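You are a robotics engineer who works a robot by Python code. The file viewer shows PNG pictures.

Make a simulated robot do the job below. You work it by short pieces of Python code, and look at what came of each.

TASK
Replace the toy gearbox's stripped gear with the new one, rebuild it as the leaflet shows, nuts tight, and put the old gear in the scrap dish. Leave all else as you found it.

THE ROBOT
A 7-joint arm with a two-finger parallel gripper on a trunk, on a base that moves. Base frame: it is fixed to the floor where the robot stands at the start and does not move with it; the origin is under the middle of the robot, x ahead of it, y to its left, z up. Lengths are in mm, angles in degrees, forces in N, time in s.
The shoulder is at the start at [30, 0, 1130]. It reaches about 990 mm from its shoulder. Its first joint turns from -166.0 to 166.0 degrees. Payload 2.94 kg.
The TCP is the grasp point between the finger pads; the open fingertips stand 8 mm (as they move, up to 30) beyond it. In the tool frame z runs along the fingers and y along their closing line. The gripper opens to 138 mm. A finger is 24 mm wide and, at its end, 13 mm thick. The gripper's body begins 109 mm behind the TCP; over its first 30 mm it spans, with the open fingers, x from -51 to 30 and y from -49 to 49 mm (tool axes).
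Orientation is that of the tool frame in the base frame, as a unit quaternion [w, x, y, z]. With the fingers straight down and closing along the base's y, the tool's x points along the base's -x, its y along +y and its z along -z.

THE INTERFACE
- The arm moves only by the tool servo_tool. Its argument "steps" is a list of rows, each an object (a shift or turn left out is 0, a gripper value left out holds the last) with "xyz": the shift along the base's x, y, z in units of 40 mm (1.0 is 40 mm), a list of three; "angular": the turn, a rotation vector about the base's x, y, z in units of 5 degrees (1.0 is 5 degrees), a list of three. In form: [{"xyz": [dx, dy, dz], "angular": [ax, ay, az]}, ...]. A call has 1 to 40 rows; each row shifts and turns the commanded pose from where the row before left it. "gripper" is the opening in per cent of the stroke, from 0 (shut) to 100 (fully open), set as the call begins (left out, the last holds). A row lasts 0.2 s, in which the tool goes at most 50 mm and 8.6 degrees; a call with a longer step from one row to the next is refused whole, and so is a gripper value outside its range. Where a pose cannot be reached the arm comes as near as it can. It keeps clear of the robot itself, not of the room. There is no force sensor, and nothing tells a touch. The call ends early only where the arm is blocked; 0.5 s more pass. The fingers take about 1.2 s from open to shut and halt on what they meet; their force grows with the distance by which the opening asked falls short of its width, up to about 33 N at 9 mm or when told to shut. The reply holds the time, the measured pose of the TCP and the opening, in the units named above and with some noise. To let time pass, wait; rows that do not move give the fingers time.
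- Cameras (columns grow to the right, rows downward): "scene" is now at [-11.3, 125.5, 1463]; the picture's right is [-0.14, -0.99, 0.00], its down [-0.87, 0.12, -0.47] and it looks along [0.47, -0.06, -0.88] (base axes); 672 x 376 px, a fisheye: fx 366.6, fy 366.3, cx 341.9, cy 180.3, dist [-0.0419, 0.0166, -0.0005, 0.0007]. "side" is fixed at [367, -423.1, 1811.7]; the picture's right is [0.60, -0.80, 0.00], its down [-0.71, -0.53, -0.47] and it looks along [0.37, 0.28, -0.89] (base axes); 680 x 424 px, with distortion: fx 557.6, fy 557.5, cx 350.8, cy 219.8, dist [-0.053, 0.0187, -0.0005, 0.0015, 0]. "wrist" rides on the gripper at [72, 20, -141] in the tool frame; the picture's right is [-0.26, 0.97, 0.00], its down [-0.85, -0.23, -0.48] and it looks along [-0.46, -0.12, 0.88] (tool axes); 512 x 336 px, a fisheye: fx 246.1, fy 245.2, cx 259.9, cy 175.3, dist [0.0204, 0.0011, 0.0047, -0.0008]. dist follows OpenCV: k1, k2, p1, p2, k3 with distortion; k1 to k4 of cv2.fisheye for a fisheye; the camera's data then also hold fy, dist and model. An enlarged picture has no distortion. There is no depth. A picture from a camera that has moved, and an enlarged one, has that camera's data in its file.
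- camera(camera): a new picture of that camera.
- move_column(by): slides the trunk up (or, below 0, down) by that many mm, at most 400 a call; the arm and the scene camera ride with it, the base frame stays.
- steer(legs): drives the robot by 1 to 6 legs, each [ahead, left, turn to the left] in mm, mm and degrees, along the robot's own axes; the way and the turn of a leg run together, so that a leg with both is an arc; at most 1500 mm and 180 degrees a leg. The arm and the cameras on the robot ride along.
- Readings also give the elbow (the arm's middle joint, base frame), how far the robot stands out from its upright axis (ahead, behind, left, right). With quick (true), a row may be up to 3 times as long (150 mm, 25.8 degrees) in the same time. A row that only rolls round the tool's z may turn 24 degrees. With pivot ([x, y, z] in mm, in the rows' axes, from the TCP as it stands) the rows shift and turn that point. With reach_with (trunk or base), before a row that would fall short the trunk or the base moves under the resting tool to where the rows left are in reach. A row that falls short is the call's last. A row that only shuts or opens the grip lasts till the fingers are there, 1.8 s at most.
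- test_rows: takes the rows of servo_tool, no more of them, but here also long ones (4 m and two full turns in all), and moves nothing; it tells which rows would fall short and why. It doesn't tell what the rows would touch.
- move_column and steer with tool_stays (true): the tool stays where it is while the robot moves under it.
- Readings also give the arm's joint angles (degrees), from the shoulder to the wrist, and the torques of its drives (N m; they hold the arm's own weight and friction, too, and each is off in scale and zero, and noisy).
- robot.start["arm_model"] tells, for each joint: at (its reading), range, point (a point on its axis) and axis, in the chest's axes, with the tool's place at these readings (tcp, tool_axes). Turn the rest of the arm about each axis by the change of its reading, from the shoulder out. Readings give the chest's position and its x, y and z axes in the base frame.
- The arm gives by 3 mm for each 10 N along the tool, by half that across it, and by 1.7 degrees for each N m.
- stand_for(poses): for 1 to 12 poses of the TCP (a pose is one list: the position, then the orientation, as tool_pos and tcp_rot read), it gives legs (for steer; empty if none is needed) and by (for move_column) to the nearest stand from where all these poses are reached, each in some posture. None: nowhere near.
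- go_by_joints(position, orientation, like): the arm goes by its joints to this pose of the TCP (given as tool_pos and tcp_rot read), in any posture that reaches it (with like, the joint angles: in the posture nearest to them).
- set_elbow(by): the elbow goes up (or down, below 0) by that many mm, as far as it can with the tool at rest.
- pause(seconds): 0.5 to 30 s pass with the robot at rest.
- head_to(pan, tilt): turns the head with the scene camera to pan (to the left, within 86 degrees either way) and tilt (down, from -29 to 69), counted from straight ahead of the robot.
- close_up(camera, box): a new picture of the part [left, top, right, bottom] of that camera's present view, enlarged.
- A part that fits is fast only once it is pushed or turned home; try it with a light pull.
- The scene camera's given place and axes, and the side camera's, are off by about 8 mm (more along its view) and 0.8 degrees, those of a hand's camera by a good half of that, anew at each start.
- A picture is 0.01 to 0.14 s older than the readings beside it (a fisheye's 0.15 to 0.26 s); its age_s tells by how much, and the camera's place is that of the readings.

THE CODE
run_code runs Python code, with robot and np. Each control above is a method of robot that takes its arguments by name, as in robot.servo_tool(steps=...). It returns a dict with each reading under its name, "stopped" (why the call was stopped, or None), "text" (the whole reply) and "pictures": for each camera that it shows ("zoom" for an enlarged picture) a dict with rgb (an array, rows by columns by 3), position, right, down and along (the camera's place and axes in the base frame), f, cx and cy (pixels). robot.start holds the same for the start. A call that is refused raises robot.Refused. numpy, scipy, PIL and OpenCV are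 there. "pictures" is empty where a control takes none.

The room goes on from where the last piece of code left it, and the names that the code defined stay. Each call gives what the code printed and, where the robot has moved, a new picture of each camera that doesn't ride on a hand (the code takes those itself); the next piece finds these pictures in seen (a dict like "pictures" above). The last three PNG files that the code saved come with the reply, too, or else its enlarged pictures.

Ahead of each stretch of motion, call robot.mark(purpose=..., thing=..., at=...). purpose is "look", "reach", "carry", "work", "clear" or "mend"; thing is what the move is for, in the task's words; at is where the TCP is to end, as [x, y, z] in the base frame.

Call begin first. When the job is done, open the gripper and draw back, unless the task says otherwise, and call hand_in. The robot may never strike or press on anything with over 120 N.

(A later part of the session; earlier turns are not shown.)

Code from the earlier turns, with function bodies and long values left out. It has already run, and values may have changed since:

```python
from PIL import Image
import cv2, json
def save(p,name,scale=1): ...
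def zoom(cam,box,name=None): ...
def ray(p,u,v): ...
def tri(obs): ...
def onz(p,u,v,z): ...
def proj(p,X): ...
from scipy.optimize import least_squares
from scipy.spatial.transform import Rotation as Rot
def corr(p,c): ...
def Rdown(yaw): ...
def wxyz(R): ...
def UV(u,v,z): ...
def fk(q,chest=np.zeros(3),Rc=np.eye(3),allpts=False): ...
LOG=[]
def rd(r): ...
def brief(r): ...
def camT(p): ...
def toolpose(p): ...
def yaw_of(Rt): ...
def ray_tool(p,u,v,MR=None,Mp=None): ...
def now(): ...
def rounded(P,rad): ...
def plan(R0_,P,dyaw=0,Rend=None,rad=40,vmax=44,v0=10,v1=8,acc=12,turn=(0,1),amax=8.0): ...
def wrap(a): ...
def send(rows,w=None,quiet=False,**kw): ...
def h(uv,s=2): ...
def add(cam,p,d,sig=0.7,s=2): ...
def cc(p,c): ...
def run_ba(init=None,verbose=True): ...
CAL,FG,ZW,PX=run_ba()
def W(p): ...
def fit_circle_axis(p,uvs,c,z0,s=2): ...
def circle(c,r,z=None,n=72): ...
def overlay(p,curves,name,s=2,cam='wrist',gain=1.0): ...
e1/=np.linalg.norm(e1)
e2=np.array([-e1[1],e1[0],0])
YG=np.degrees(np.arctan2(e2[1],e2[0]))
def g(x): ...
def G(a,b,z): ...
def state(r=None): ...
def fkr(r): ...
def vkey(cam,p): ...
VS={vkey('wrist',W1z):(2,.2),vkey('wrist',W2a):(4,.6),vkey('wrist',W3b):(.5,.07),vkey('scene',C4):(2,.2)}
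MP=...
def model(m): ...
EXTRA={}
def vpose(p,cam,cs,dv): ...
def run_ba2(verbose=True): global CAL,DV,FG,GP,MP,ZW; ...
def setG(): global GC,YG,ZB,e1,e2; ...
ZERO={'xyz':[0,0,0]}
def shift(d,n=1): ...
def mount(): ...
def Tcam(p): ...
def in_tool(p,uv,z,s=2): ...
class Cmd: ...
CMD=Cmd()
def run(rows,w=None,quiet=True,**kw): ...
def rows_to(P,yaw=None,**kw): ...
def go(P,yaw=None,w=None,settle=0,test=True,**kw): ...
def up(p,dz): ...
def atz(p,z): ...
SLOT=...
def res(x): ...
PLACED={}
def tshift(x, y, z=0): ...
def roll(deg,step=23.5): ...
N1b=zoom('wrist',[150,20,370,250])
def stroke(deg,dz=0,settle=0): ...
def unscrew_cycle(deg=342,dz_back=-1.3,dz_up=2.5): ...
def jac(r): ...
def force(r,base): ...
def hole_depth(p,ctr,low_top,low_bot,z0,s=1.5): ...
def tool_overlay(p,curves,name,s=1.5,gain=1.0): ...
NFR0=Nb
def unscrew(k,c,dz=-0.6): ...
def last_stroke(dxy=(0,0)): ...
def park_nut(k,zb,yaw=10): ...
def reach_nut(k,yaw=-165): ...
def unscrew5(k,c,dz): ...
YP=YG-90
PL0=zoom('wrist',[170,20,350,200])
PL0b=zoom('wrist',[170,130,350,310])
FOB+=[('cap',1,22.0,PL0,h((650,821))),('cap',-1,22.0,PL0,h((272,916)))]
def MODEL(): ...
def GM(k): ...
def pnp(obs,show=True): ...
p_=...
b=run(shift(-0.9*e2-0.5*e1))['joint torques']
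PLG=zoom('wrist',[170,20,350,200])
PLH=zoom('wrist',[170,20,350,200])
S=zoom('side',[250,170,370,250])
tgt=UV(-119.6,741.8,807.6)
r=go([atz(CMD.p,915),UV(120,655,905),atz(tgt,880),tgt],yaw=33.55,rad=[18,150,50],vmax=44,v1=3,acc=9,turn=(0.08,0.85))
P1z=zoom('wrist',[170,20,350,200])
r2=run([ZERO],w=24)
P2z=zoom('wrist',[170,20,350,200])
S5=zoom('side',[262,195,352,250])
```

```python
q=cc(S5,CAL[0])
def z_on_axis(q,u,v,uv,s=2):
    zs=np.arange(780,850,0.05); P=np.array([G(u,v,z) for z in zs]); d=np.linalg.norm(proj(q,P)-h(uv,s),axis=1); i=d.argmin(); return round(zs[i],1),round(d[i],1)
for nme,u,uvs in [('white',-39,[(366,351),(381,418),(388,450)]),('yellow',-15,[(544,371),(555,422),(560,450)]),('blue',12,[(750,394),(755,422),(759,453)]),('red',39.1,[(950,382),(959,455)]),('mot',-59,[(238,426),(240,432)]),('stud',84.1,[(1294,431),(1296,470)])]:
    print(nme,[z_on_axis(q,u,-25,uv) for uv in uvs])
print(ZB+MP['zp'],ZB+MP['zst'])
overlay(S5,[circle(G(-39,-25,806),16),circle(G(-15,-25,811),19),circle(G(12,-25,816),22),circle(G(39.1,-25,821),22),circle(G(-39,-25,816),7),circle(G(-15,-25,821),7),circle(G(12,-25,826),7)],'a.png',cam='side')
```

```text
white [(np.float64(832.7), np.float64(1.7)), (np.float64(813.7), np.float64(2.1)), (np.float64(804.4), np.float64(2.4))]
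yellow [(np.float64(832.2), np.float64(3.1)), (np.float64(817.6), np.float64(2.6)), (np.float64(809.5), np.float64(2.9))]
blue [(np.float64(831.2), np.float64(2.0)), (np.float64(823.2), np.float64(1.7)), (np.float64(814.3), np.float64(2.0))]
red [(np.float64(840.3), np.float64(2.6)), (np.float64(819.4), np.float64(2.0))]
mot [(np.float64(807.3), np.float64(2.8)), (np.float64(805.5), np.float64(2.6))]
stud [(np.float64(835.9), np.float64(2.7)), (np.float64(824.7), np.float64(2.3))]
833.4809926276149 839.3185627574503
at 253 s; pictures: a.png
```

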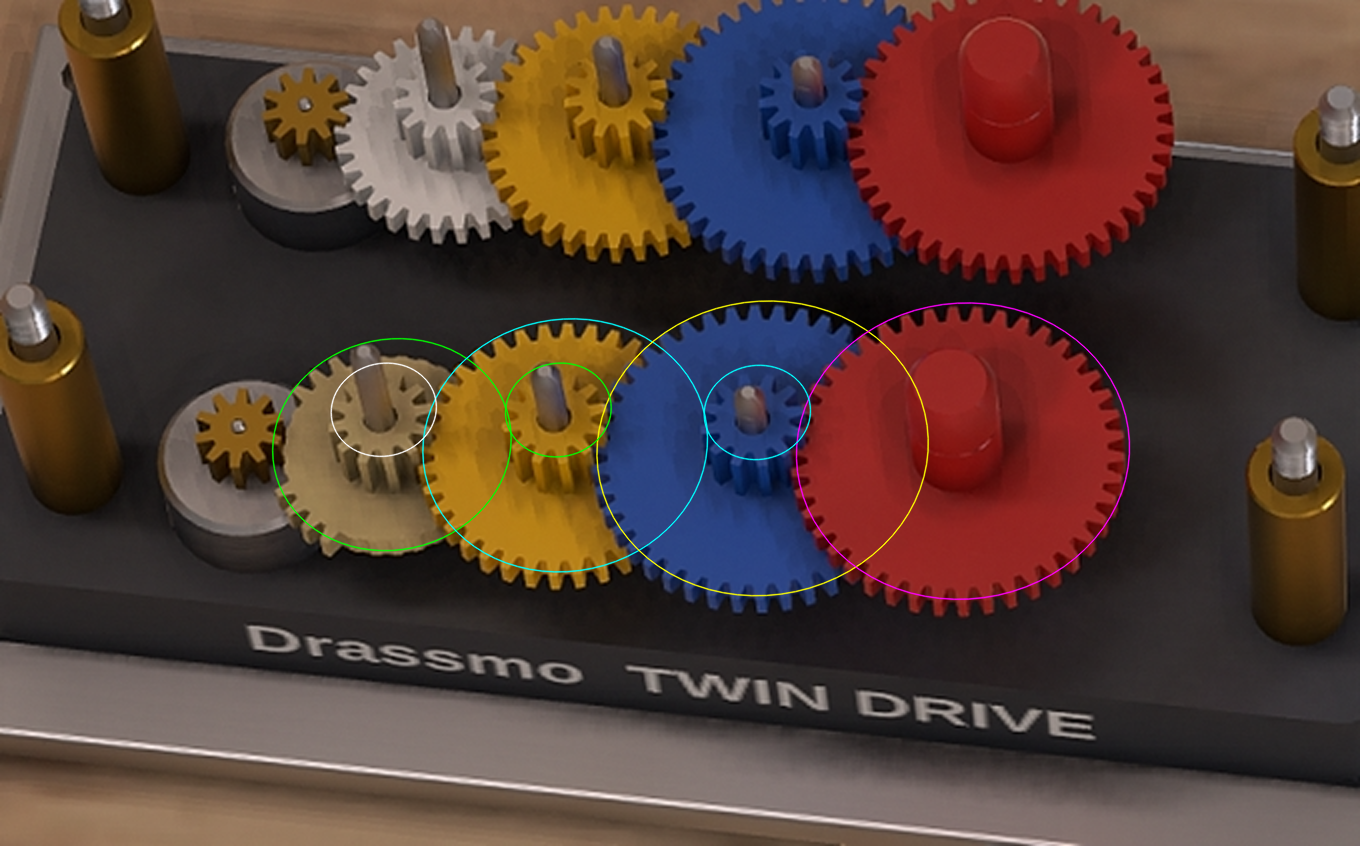

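```python
GU={'white':-39.0,'yellow':-15.0,'blue':12.0,'red':39.1}; GZ={'white':805.7,'yellow':810.7,'blue':815.7,'red':820.7}; GR={'white':16,'yellow':19,'blue':22,'red':22}
OFFG=np.array([-1.5,0.4,0])
tgt=G(GU['red'],-25,854.2)+OFFG
robot.mark(purpose='reach',thing='near red gear',at=tgt.tolist())
r=go([atz(CMD.p,875),UV(120,655,910),atz(tgt,925),tgt],yaw=YP,rad=[50,150,30],vmax=48,v1=3,acc=10,turn=(0.08,0.88),settle=2)
Rt,pt,p=state()
def gview(name='a.png',box=(160,0,360,200),extra=()):
    p=zoom('wrist',list(box))
    overlay(p,[GM(k) for k in ('pinN1','pinN2','pinN3','pinF1','pinF2','pinF3','studNL','studFL','motN','motF','scrNL','scrFL')]+list(extra),name)
    return p
V=gview(extra=[circle(G(GU['red'],-25,820.7),22),circle(G(GU['red'],-25,842),5.5),circle(G(12,-25,824.7),7),circle(G(12,-25,815.7),22)])
Vz=zoom('wrist',[205,105,315,215]); save(Vz,'b.png',2)
```

```text
t 258.5 CMD [738.08 -67.34 854.2 ] -59.7 | read-CMD [ 2.12 -0.46 -0.9 ] dyaw -0.3 tilt [-0.26  0.02] w 23.9 j7 47.6 tau [0.09, -18.89, -0.95, -4.75, 0.01, 0.05, -0.07] 
TCP [739.04 -67.48 854.7 ] g [ 38.6  -25.34 854.7 ] yaw -59.85 tilt [-0.26  0.01]
at 258 s; pictures: scene, side, a.png, b.png
```

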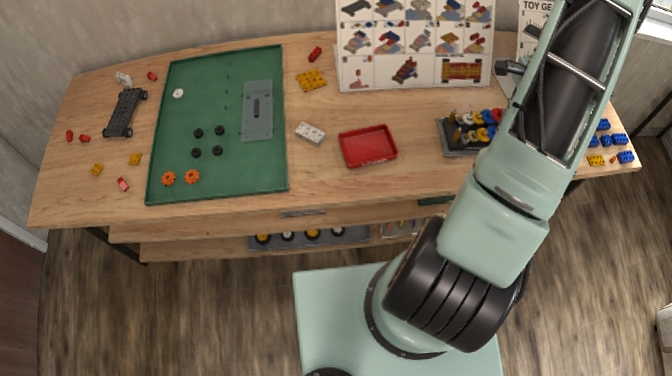

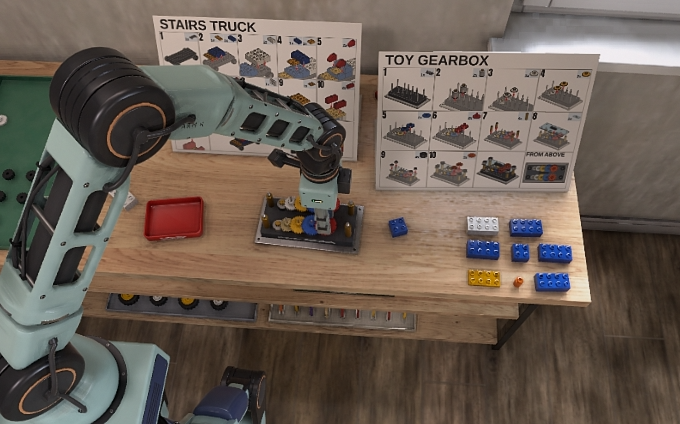

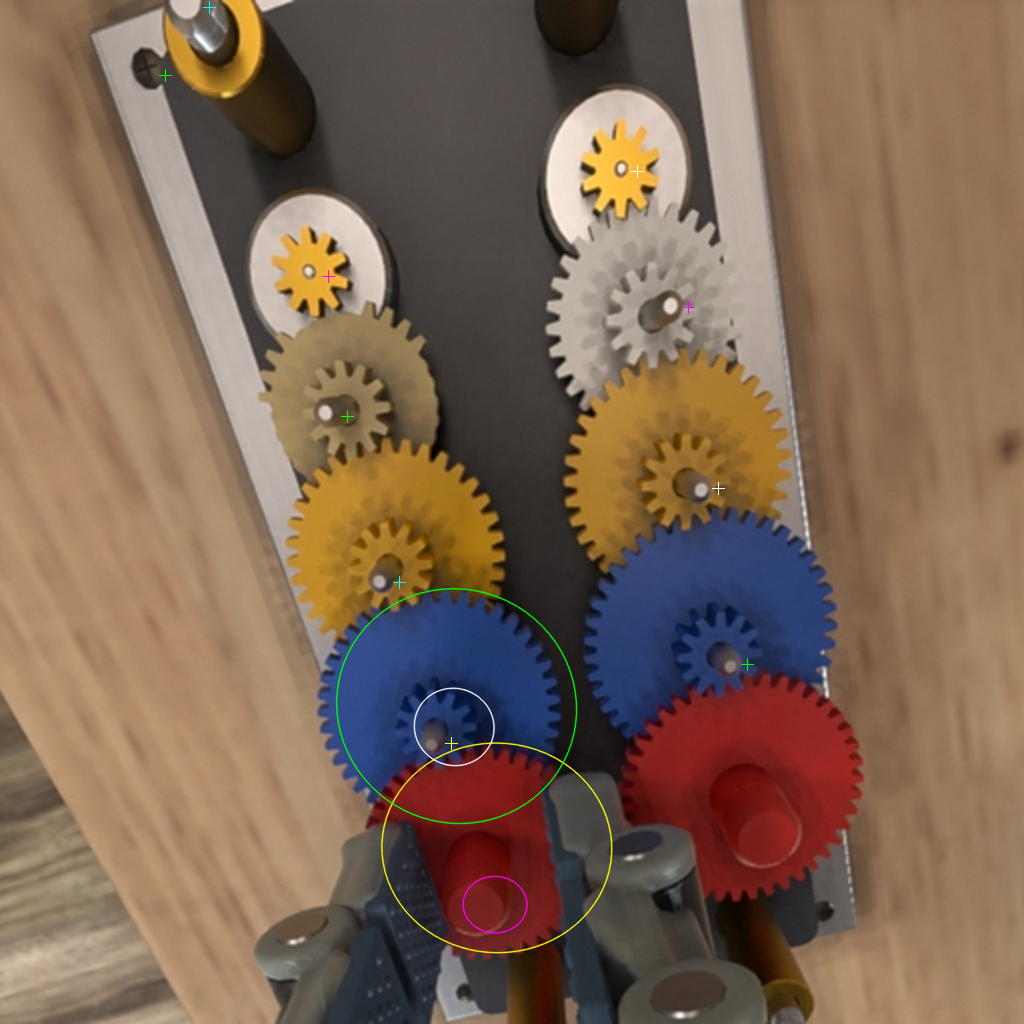

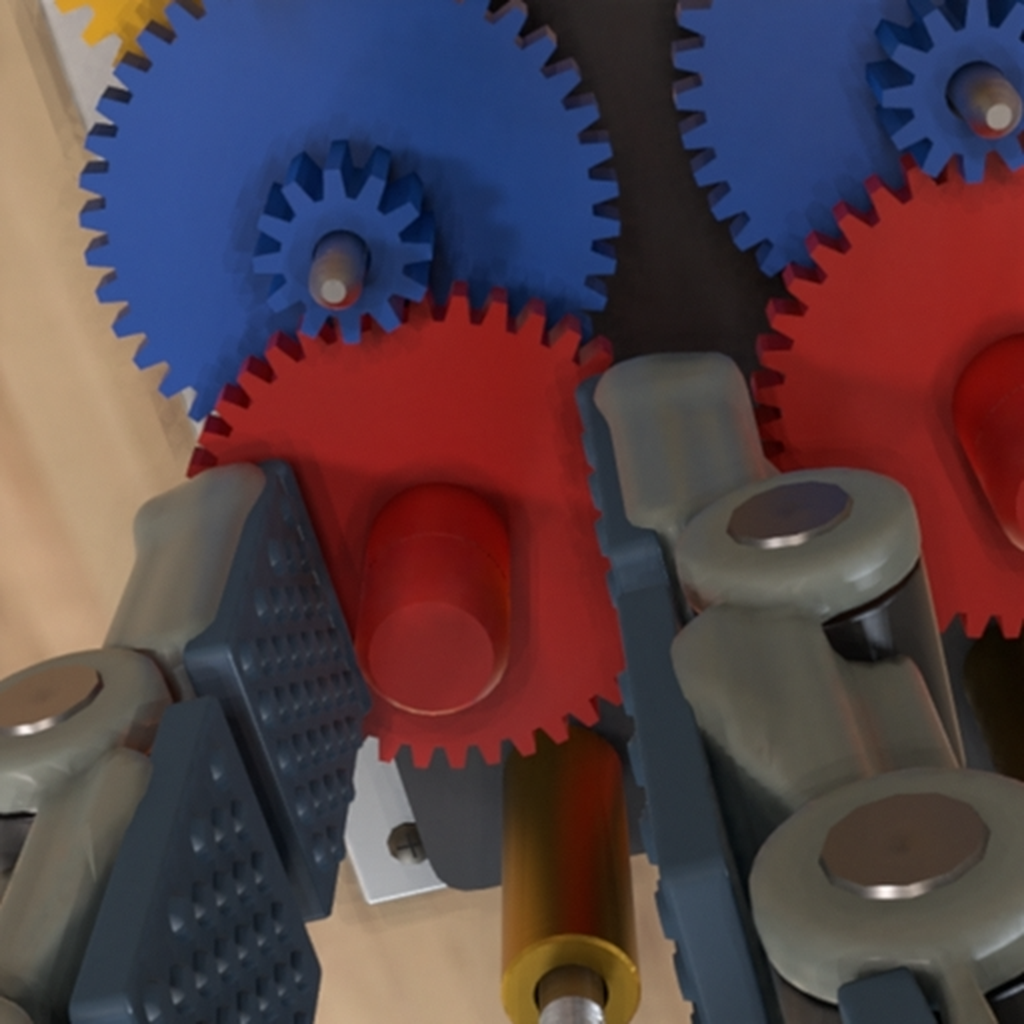

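```python
d={'pinN1':(324,412),'pinN2':(379,581),'pinN3':(431,744),'pinF1':(670,306),'pinF2':(701,490),'pinF3':(730,666),'motN':(309,271),'motF':(621,168),'scrNL':(148,68),'baseNL':(92,34),'scrFR':(826,910),'scrNR':(465,992)}
R_,p_=pnp([(V,d,2)])
Rt,pt=toolpose(V); dv=np.r_[p_-pt,np.degrees(Rot.from_matrix(R_@Rt.T).as_rotvec())]
print('knot predicted',(proj(vpose(V,'wrist',CAL[2],dv),GM('knot'))+.5)*2-.5)
print(r['text'])
for r_ in LOG[::12]: print(r_['time_s'],r_['chest position'],r_['robot x, y, heading'])
```

```text
PnP TCP g [ 39.75 -22.21 853.2 ] yaw-YG -89.81 tilt [-0.38 -0.  ] | true-CMD [ 4.24  0.45 -1.  ] cam err [ 3.28  0.58 -1.5  -0.01  0.13  0.32] maxres px 1.27
knot predicted [1007.95  448.03]
time_s: 258.5
tool_pos: [740.2, -67.8, 853.3]
tcp_rot: [-0.002, 0.5, 0.866, -0.001]
gripper_width: 23.9
joint angles: [38.6, 40.1, -4.4, 102.6, 4.7, 37.7, 47.6]
joint torques: [0.09, -18.89, -0.95, -4.75, 0.01, 0.05, -0.07]
elbow: [504.6, -18.9, 1383.3]
joints allow a turn about the tool's z of: [170.0, -270.0]
trunk travel left (down, up): [-350.0, 104.0]
robot x, y, heading: [224.2, -8.6, 33.3]
stands out: [454.0, 283.0, 283.0, 386.0]
chest position: [223.8, -8.8, 1129.1]
chest axes: [[0.8353, 0.5497, 0.0001], [-0.5497, 0.8353, -0.0001], [-0.0001, 0.0, 1.0]]
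head pan, tilt: [-7.9, 61.9]
2.1 [223.7, -10.7, 1129.3] [222.0, -10.4, 33.4]
22.2 [223.6, -9.7, 1129.1] [222.5, -10.4, 33.4]
49.3 [224.1, -9.6, 1130.5] [224.2, -8.6, 33.3]
76.2 [224.1, -9.7, 1130.7] [224.2, -8.6, 33.3]
104.0 [224.8, -10.0, 1130.0] [224.2, -8.6, 33.3]
135.5 [223.9, -9.3, 1129.8] [224.2, -8.6, 33.3]
160.0 [224.3, -9.5, 1129.9] [224.2, -8.6, 33.4]
193.8 [224.7, -9.8, 1129.5] [224.2, -8.6, 33.3]
219.7 [224.0, -8.8, 1129.6] [224.2, -8.6, 33.3]
246.5 [223.9, -8.8, 1129.6] [224.2, -8.6, 33.3]
at 258 s; pictures: none, as the robot has not moved
```

```python
REFS=[]   # (pic, true camera dict, names)
def truecam(p,R_,p_):
    MR,Mp=mount(); q={k:v for k,v in p.items()}; q['position']=p_+R_@Mp; q['right'],q['down'],q['along']=(R_@MR).T; return q
def rect(p,q,c,half,res=0.15):
    n_=int(round(half/res)); a=np.arange(-n_,n_+1)*res; A,B=np.meshgrid(a,a)
    P=c[None,None,:]+A[...,None]*e1+B[...,None]*e2
    uv=proj(q,P.reshape(-1,3)).reshape(A.shape+(2,)).astype(np.float32)
    ok=(uv[...,0]>0)&(uv[...,0]<511)&(uv[...,1]>0)&(uv[...,1]<511)
    return cv2.remap(np.ascontiguousarray(p['rgb']).astype(np.float32),uv[...,0],uv[...,1],cv2.INTER_CUBIC,borderMode=cv2.BORDER_REPLICATE),ok
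def thalf(k): return {'pin':1.7,'mot':6.0,'stu':2.8,'scr':4.5,'bas':4.0,'kno':7}[k[:3]]
def addref(p,R_,p_,names): REFS.append((p,truecam(p,R_,p_),list(names)))
def autopnp(pics,names=None,search=6,show=True,name=None,thr=0.6):
    res=0.15; maps=[]
    for p in pics:
        q=W(p)
        for k in (names or sorted(set(k for r_ in REFS for k in r_[2]))):
            c=GM(k); uv=proj(q,c)
            if not (8<uv[0]<504 and 8<uv[1]<504): continue
            dq=(c-q['position']); dq/=np.linalg.norm(dq)
            cand=[(np.linalg.norm(dq-(c-rq['position'])/np.linalg.norm(c-rq['position'])),i) for i,(rp,rq,rn) in enumerate(REFS) if k in rn]
            if not cand: continue
            img,ok=rect(p,q,c,thalf(k)+search); m=None
            for dd,i in sorted(cand)[:2]:
                tm,ok2=rect(REFS[i][0],REFS[i][1],c,thalf(k))
                mm=cv2.matchTemplate(img,tm,cv2.TM_CCOEFF_NORMED); m=mm if m is None else np.maximum(m,mm)
            n_=int(round(search/res))-1; c0=m.shape[0]//2
            maps.append((p,q,k,m[c0-n_:c0+n_+1,c0-n_:c0+n_+1]))
    tot=sum(cv2.GaussianBlur(np.clip(m,0,1)**3,(0,0),3) for *_,m in maps); iy,ix=np.unravel_index(tot.argmax(),tot.shape); n_=tot.shape[0]//2
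    obs={}; 
    for p,q,k,m in maps:
        w_=9; y0,x0=max(iy-w_,1),max(ix-w_,1); sub=m[y0:min(iy+w_+1,m.shape[0]-1),x0:min(ix+w_+1,m.shape[1]-1)]
        jy,jx=np.unravel_index(sub.argmax(),sub.shape); edge=jy in(0,sub.shape[0]-1) or jx in(0,sub.shape[1]-1); jy+=y0;jx+=x0
        if m[jy,jx]<thr or edge: continue
        sx=0.5*(m[jy,jx-1]-m[jy,jx+1])/(m[jy,jx-1]-2*m[jy,jx]+m[jy,jx+1]); sy=0.5*(m[jy-1,jx]-m[jy+1,jx])/(m[jy-1,jx]-2*m[jy,jx]+m[jy+1,jx])
        X=GM(k)+(jx+sx-n_)*res*e1+(jy+sy-n_)*res*e2
        obs.setdefault(id(p),(p,{},1))[1][k]=proj(q,X)
    ob=list(obs.values())
    R_,p_=pnp(ob,show=False)
    for p,d,_ in ob:   # drop outliers once
        q=truecam(p,R_,p_)
        for k in list(d):
            if np.linalg.norm(proj(q,GM(k))-d[k])>1.6*p['f']/550: del d[k]
    ob=[o for o in ob if o[1]]
    if show: print('used',[k for o in ob for k in o[1]])
    R_,p_=pnp(ob,show=show)
    return R_,p_
def tov(p,R_,p_,curves,name,s=2,gain=1.0,marks=True):
    q=truecam(p,R_,p_)
    im=cv2.resize(np.ascontiguousarray(p['rgb']).astype(np.uint8),None,fx=s,fy=s,interpolation=cv2.INTER_CUBIC)
    if gain!=1: im=(255*(im/255.)**(1/gain)).astype(np.uint8)
    cols=[(0,255,0),(0,255,255),(255,0,255),(255,255,255),(255,255,0)]
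    allc=list(curves)+([GM(k) for k in MODEL() if k[:3] in('pin','stu','mot','scr')] if marks else [])
    for i,cv_ in enumerate(allc):
        uv=(proj(q,np.atleast_2d(cv_))+0.5)*s-0.5
        if len(uv)==1: cv2.drawMarker(im,tuple(int(round(a)) for a in uv[0]),(0,255,0),cv2.MARKER_CROSS,9,1)
        else: cv2.polylines(im,[np.round(uv*16).astype(np.int32)],False,cols[i%5],1,cv2.LINE_AA,4)
    Image.fromarray(im).save(name)
addref(V,R_,p_,['pinN1','pinN2','pinN3','pinF1','pinF2','pinF3','motN','motF','scrNL','baseNL','scrFR'])
_=autopnp([V])
print('shaft top in tool',in_tool(Vz,(432,656),p_[2]-842))
want=G(GU['red'],-25,854.0)
r=run(shift(want-p_)+[ZERO]*2)
Rt,pt,p=state()
V=zoom('wrist',[160,0,360,200]); R_,p_=autopnp([V])
tov(V,R_,p_,[circle(G(GU['red'],-25,820.7),22),circle(G(GU['red'],-25,842),5.5),circle(G(12,-25,824.7),7),circle(G(12,-25,815.7),22),circle(G(-15,-25,819.7),7),circle(G(-15,-25,810.7),19)],'a.png')
```

```text
used ['baseNL', 'motF', 'motN', 'pinF1', 'pinF2', 'pinF3', 'pinN1', 'pinN2', 'pinN3', 'scrNL']
PnP TCP g [ 39.71 -22.28 853.33] yaw-YG -89.84 tilt [-0.32 -0.01] | true-CMD [ 4.16  0.44 -0.87] cam err [ 3.2   0.58 -1.38 -0.02  0.07  0.3 ] maxres px 0.17
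shaft top in tool [ 0.21 -2.7  11.2 ]
t 259.1 CMD [735.34 -68.19 855.  ] -59.7 | read-CMD [ 1.76  0.29 -0.6 ] dyaw -0.3 tilt [-0.26  0.02] w 23.9 j7 47.5 tau [-0.32, -18.62, -0.33, -5.08, 0.04, 0.15, -0.04] 
TCP [738.78 -67.32 854.31] g [ 38.33 -25.48 854.31] yaw -59.85 tilt [-0.16 -0.05]
used ['baseNL', 'motF', 'motN', 'pinF1', 'pinF2', 'pinF3', 'pinN1', 'pinN2', 'pinN3', 'scrFR', 'scrNL']
PnP TCP g [ 38.31 -26.27 853.97] yaw-YG -89.84 tilt [-0.36 -0.02] | true-CMD [ 2.74  0.49 -1.02] cam err [-0.69 -0.38 -0.33  0.03  0.2   0.28] maxres px 0.43
at 259 s; pictures: scene, side, a.png
```

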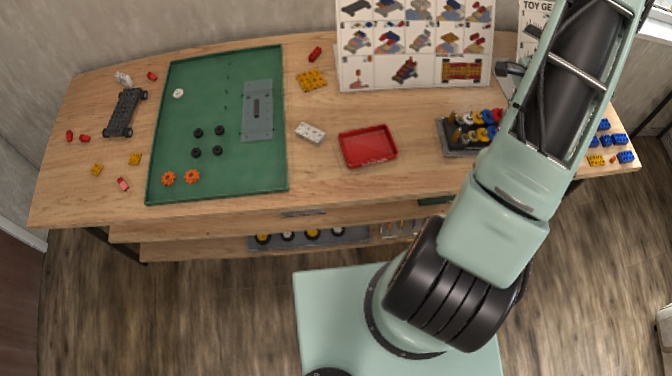

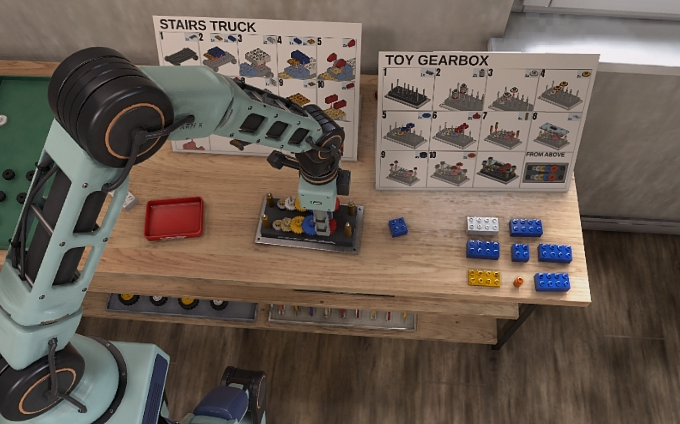

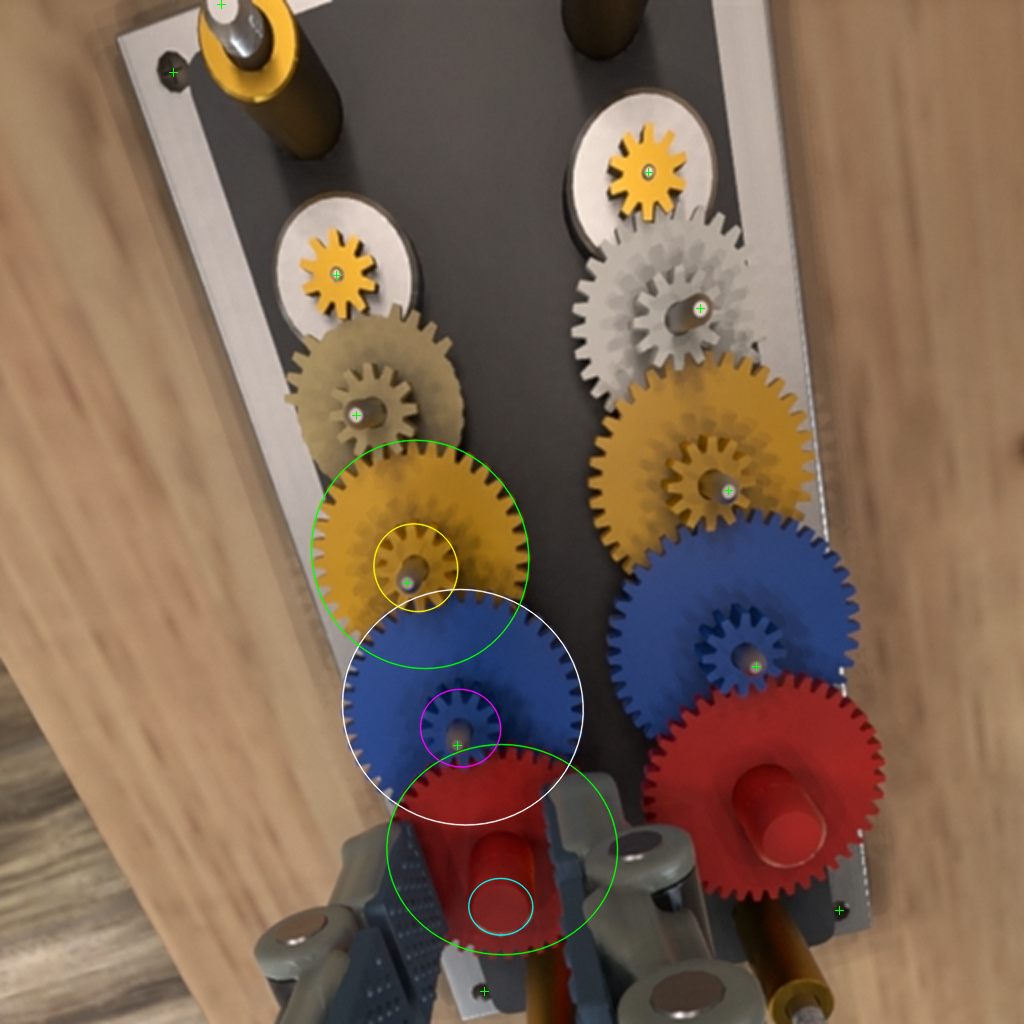

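```python
addref(V,R_,p_,['pinN1','pinN2','pinN3','pinF1','pinF2','pinF3','motN','motF','scrNL','baseNL','scrFR','scrNR'])
def wait(s=0.5):
    r=rd(robot.pause(seconds=s)); print('t',r['time_s'],'read-CMD',np.array(r['tool_pos'])-CMD.p,'chest',r['chest position'],'q',r['joint angles']); return r
r=wait()
Rt,pt,p=state()
V=zoom('wrist',[160,0,360,200]); R_,p_=autopnp([V])
```

```text
t 259.6 read-CMD [ 1.86  0.19 -0.5 ] chest [223.9, -8.8, 1129.1] q [38.6, 39.8, -4.4, 103.3, 4.7, 37.4, 47.5]
TCP [738.88 -67.34 854.42] g [ 38.39 -25.4  854.42] yaw -59.84 tilt [-0.16 -0.05]
used ['baseNL', 'motF', 'motN', 'pinF1', 'pinF2', 'pinF3', 'pinN1', 'pinN2', 'pinN3', 'scrFR', 'scrNL', 'scrNR']
PnP TCP g [ 38.55 -26.01 854.13] yaw-YG -89.86 tilt [-0.33 -0.02] | true-CMD [ 3.09  0.41 -0.86] cam err [-0.45 -0.44 -0.28  0.03  0.16  0.27] maxres px 0.26
at 260 s; pictures: scene, side, 290_zoom.png
```

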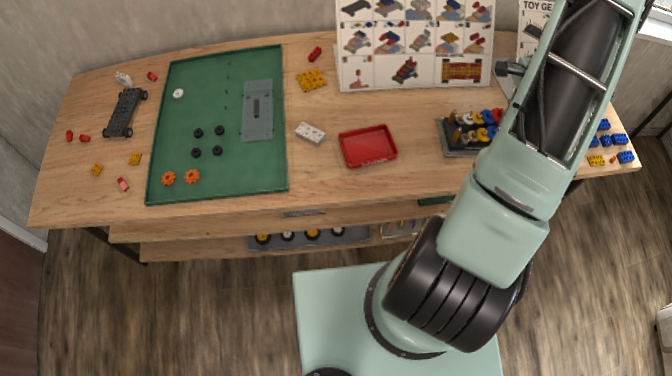

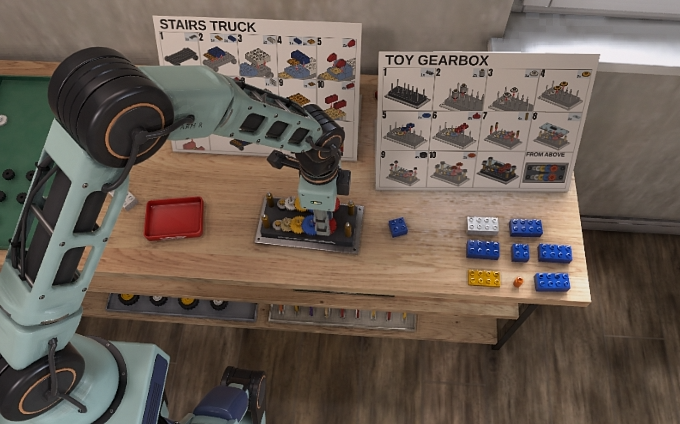

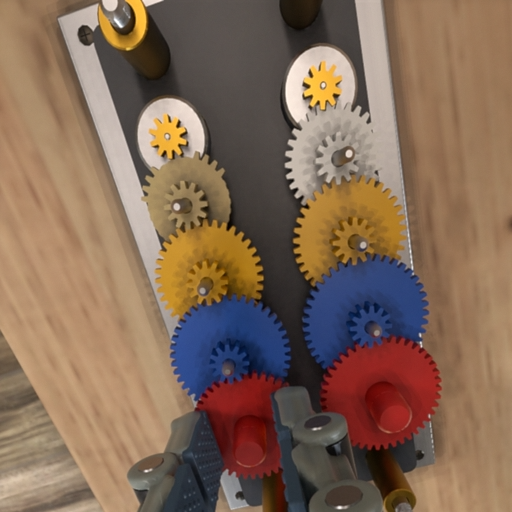

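```python
ERR=p_-CMD.p
b=r['joint torques']
r=run([ZERO],w=0); print('F',force(r,b))
HG={}
HG['red0']=zoom('wrist',[205,105,315,215])
robot.mark(purpose='carry',thing='near red gear',at=UV(*SLOT['red'],802).tolist())
r=run(shift(0.7*e2+0.3*e1+[0,0,2])+shift([0,0,18],3)+shift([0,0,10],1)+[ZERO]*2); print('F',force(r,b))
HG['red1']=zoom('wrist',[205,105,315,215])
Image.fromarray(np.hstack([HG['red0']['rgb'],HG['red1']['rgb']])).resize((1536,768),Image.LANCZOS).save('a.png')
V=zoom('wrist',[160,0,360,200]); R_,p_=autopnp([V]); tov(V,R_,p_,[],'b.png')
S=zoom('side',[262,185,352,250]); save(S,'c.png',1.5)
```

```text
t 260.4 CMD [735.34 -68.19 855.  ] -59.7 | read-CMD [ 2.06  1.19 -0.8 ] dyaw -0.3 tilt [-0.1   0.06] w 12.0 j7 47.5 tau [0.45, -18.07, -0.65, -4.17, -0.16, 0.46, 0.0] 
F [-1.51 -0.5   0.29 -0.04  0.03 -0.07]
t 261.9 CMD [736.1  -68.09 885.  ] -59.7 | read-CMD [ 2.    0.39 -0.5 ] dyaw -0.3 tilt [-0.26  0.02] w 12.0 j7 47.7 tau [-0.56, -18.68, -1.04, -4.62, -0.07, 0.03, -0.03] 
F [-0.03  0.17  0.25 -0.12  0.   -0.04]
used ['baseNL', 'motF', 'motN', 'pinF1', 'pinF2', 'pinF3', 'pinN1', 'pinN2', 'pinN3', 'scrFR', 'scrNL']
PnP TCP g [ 40.33 -25.31 885.18] yaw-YG -89.85 tilt [-0.25  0.02] | true-CMD [ 3.84 -0.86  0.19] cam err [ 0.56 -0.74 -0.17 -0.03 -0.03  0.37] maxres px 0.34
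at 262 s; pictures: scene, side, a.png, b.png, c.png
```

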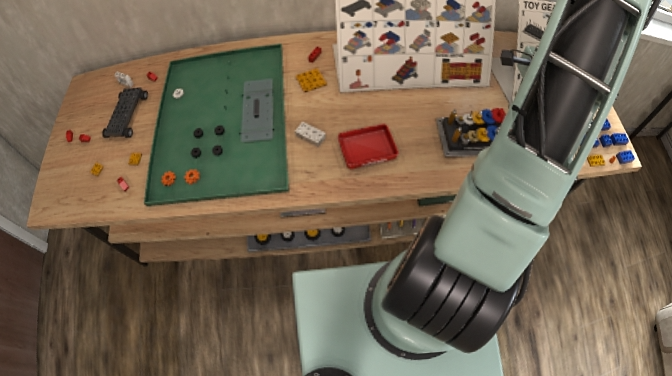

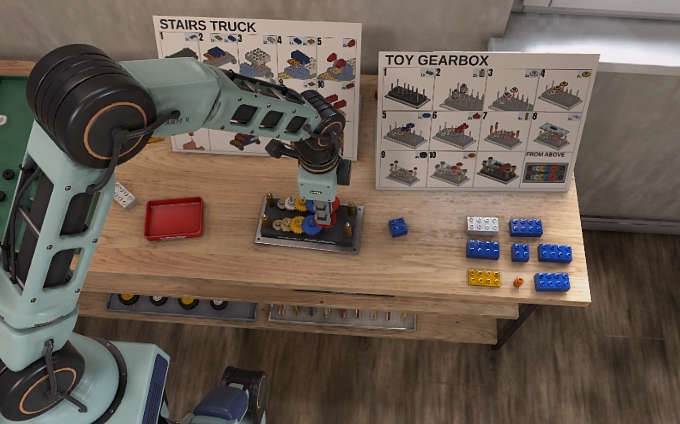

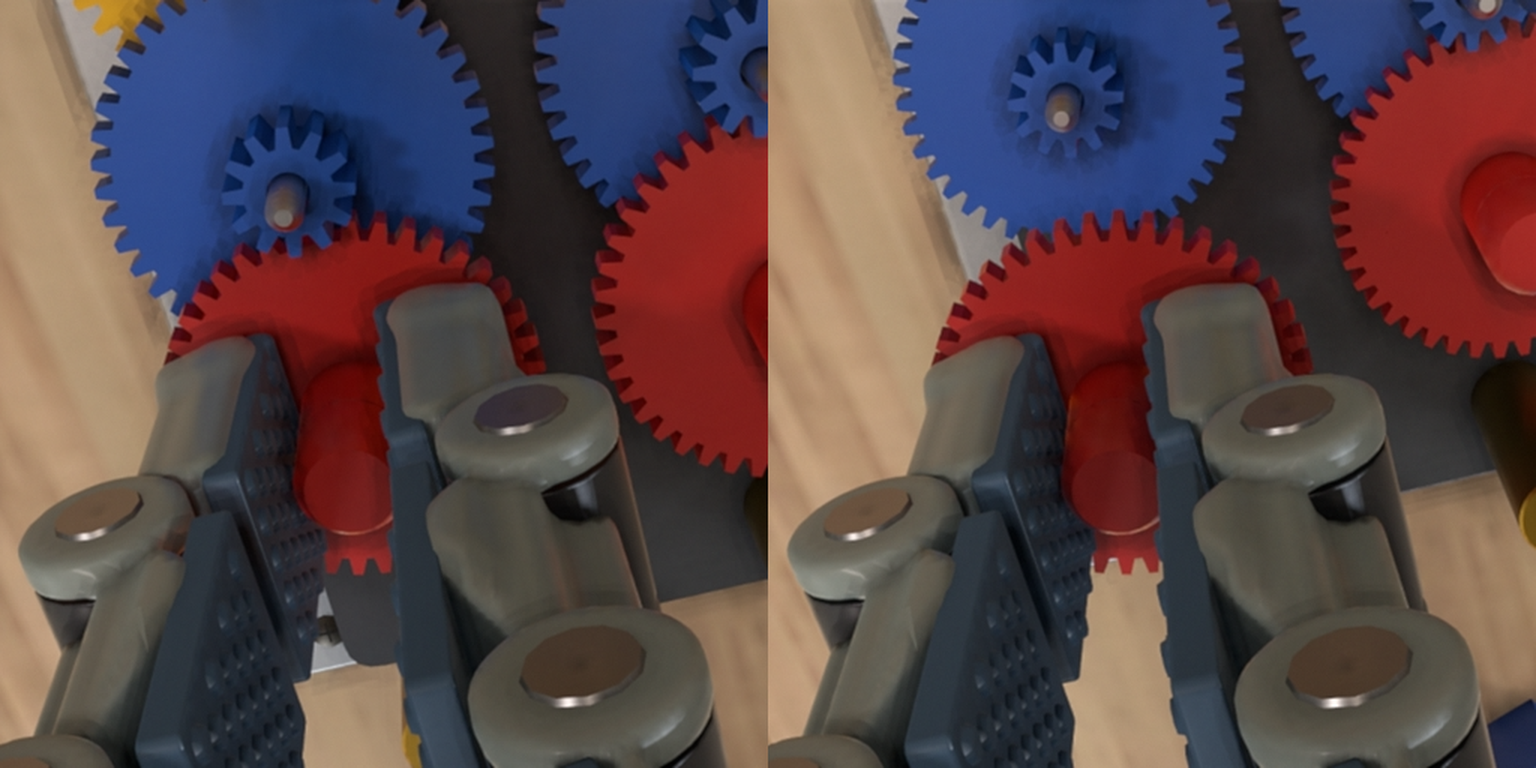

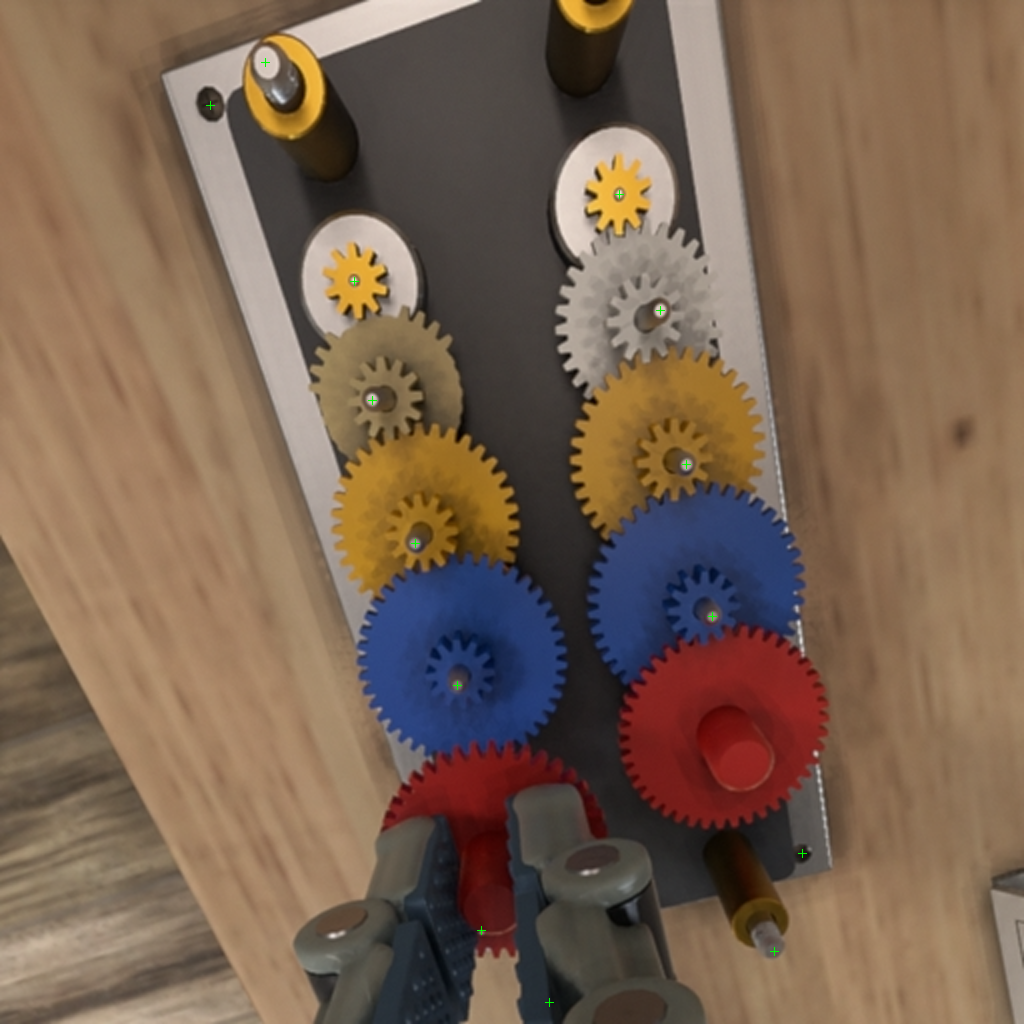

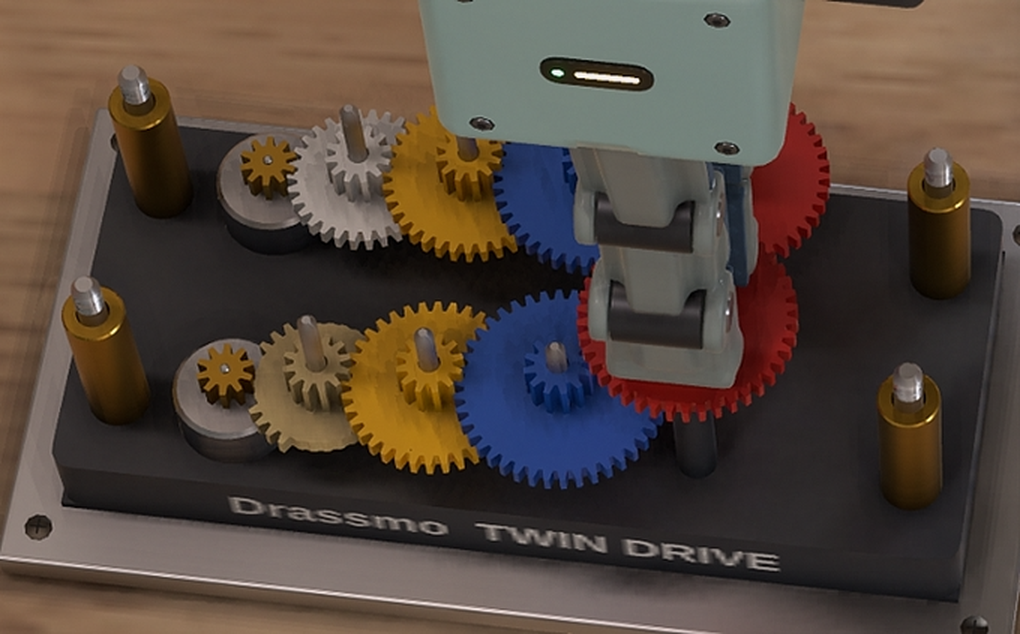

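```python
addref(V,R_,p_,['pinN1','pinN2','pinN3','pinF1','pinF2','pinF3','motN','motF','scrNL','baseNL','scrFR','studNL','studFR','knot'])
ERR=np.array([3.3,0.0,-0.6]); ZF=763.6
GN={'red':'near red gear','blue':'near blue gear','yellow':'near yellow gear','white':'stripped gear'}
def park_gear(k,zb,yaw=0):
    tgt=UV(*SLOT[k],ZF+zb-0.5)
    robot.mark(purpose='carry',thing=GN[k],at=tgt.tolist())
    r=go([atz(CMD.p,915),atz(tgt,875),tgt],yaw=yaw,rad=[20,55],vmax=48,v1=3,acc=10,turn=(0.08,0.88))
    PLACED[k]=(CMD.p.copy(),CMD.yaw)
    robot.mark(purpose='clear',thing=GN[k],at=atz(CMD.p,850).tolist())
    r2=run([ZERO],w=24); print('F',force(r,r2['joint torques']))
    HG[k+'2']=zoom('wrist',[205,105,315,215]); save(HG[k+'2'],'a.png',1.5)
def reach_gear(k,z):
    global V,R_,p_
    tgt=G(GU[k],-25,z)-ERR
    robot.mark(purpose='reach',thing=GN[k],at=tgt.tolist())
    r=go([atz(CMD.p,875),atz(tgt,925),tgt],yaw=YP,rad=[55,35],vmax=48,v1=2,acc=7,turn=(0.08,0.85),settle=3)
    V=zoom('wrist',[160,0,360,200]); R_,p_=autopnp([V])
    tov(V,R_,p_,[circle(G(GU[k],-25,GZ[k]),GR[k]),circle(G(GU[k],-25,GZ[k]+9),7),G(39.1,-25,833.5)],'b.png')
    return r
park_gear('red',37.4)
r=reach_gear('blue',846.3)
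Vz=zoom('wrist',[205,105,315,215]); tov(Vz,R_,p_,[circle(G(12,-25,815.7),22),circle(G(12,-25,824.7),7),circle(G(12,-25,815.7),7)],'c.png')
```

```text
t 266.4 CMD [359.81 488.83 800.5 ] -0.0 | read-CMD [ 3.19 -1.33  2.3 ] dyaw -0.3 tilt [-0.11  0.23] w 12.0 j7 88.8 tau [0.14, -19.22, 1.58, -3.87, 0.01, 0.01, -0.05] 
t 267.2 CMD [359.81 488.83 800.5 ] -0.0 | read-CMD [ 3.29 -1.33  2.3 ] dyaw -0.3 tilt [-0.11  0.11] w 24.0 j7 88.8 tau [-0.3, -19.32, 1.3, -4.43, -0.01, 0.05, -0.06] 
F [ 0.16 -0.23 -0.59  0.07  0.05 -0.01]
t 272.3 CMD [722.61 -44.34 846.9 ] -59.7 | read-CMD [ 2.39  0.94 -0.2 ] dyaw -0.3 tilt [-0.26  0.02] w 24.0 j7 49.5 tau [-0.08, -18.43, -0.36, -4.58, 0.0, 0.06, -0.05] 
used ['baseNL', 'motF', 'motN', 'pinF1', 'pinF2', 'pinF3', 'pinN1', 'pinN2', 'pinN3', 'scrFR', 'scrNL', 'studNL']
PnP TCP g [ 11.44 -25.64 847.39] yaw-YG -90.04 tilt [-0.3  -0.07] | true-CMD [2.46 0.16 0.49] cam err [ 1.86  0.03 -0.45 -0.01  0.16  0.25] maxres px 0.77
at 272 s; pictures: scene, side, a.png, b.png, c.png
```

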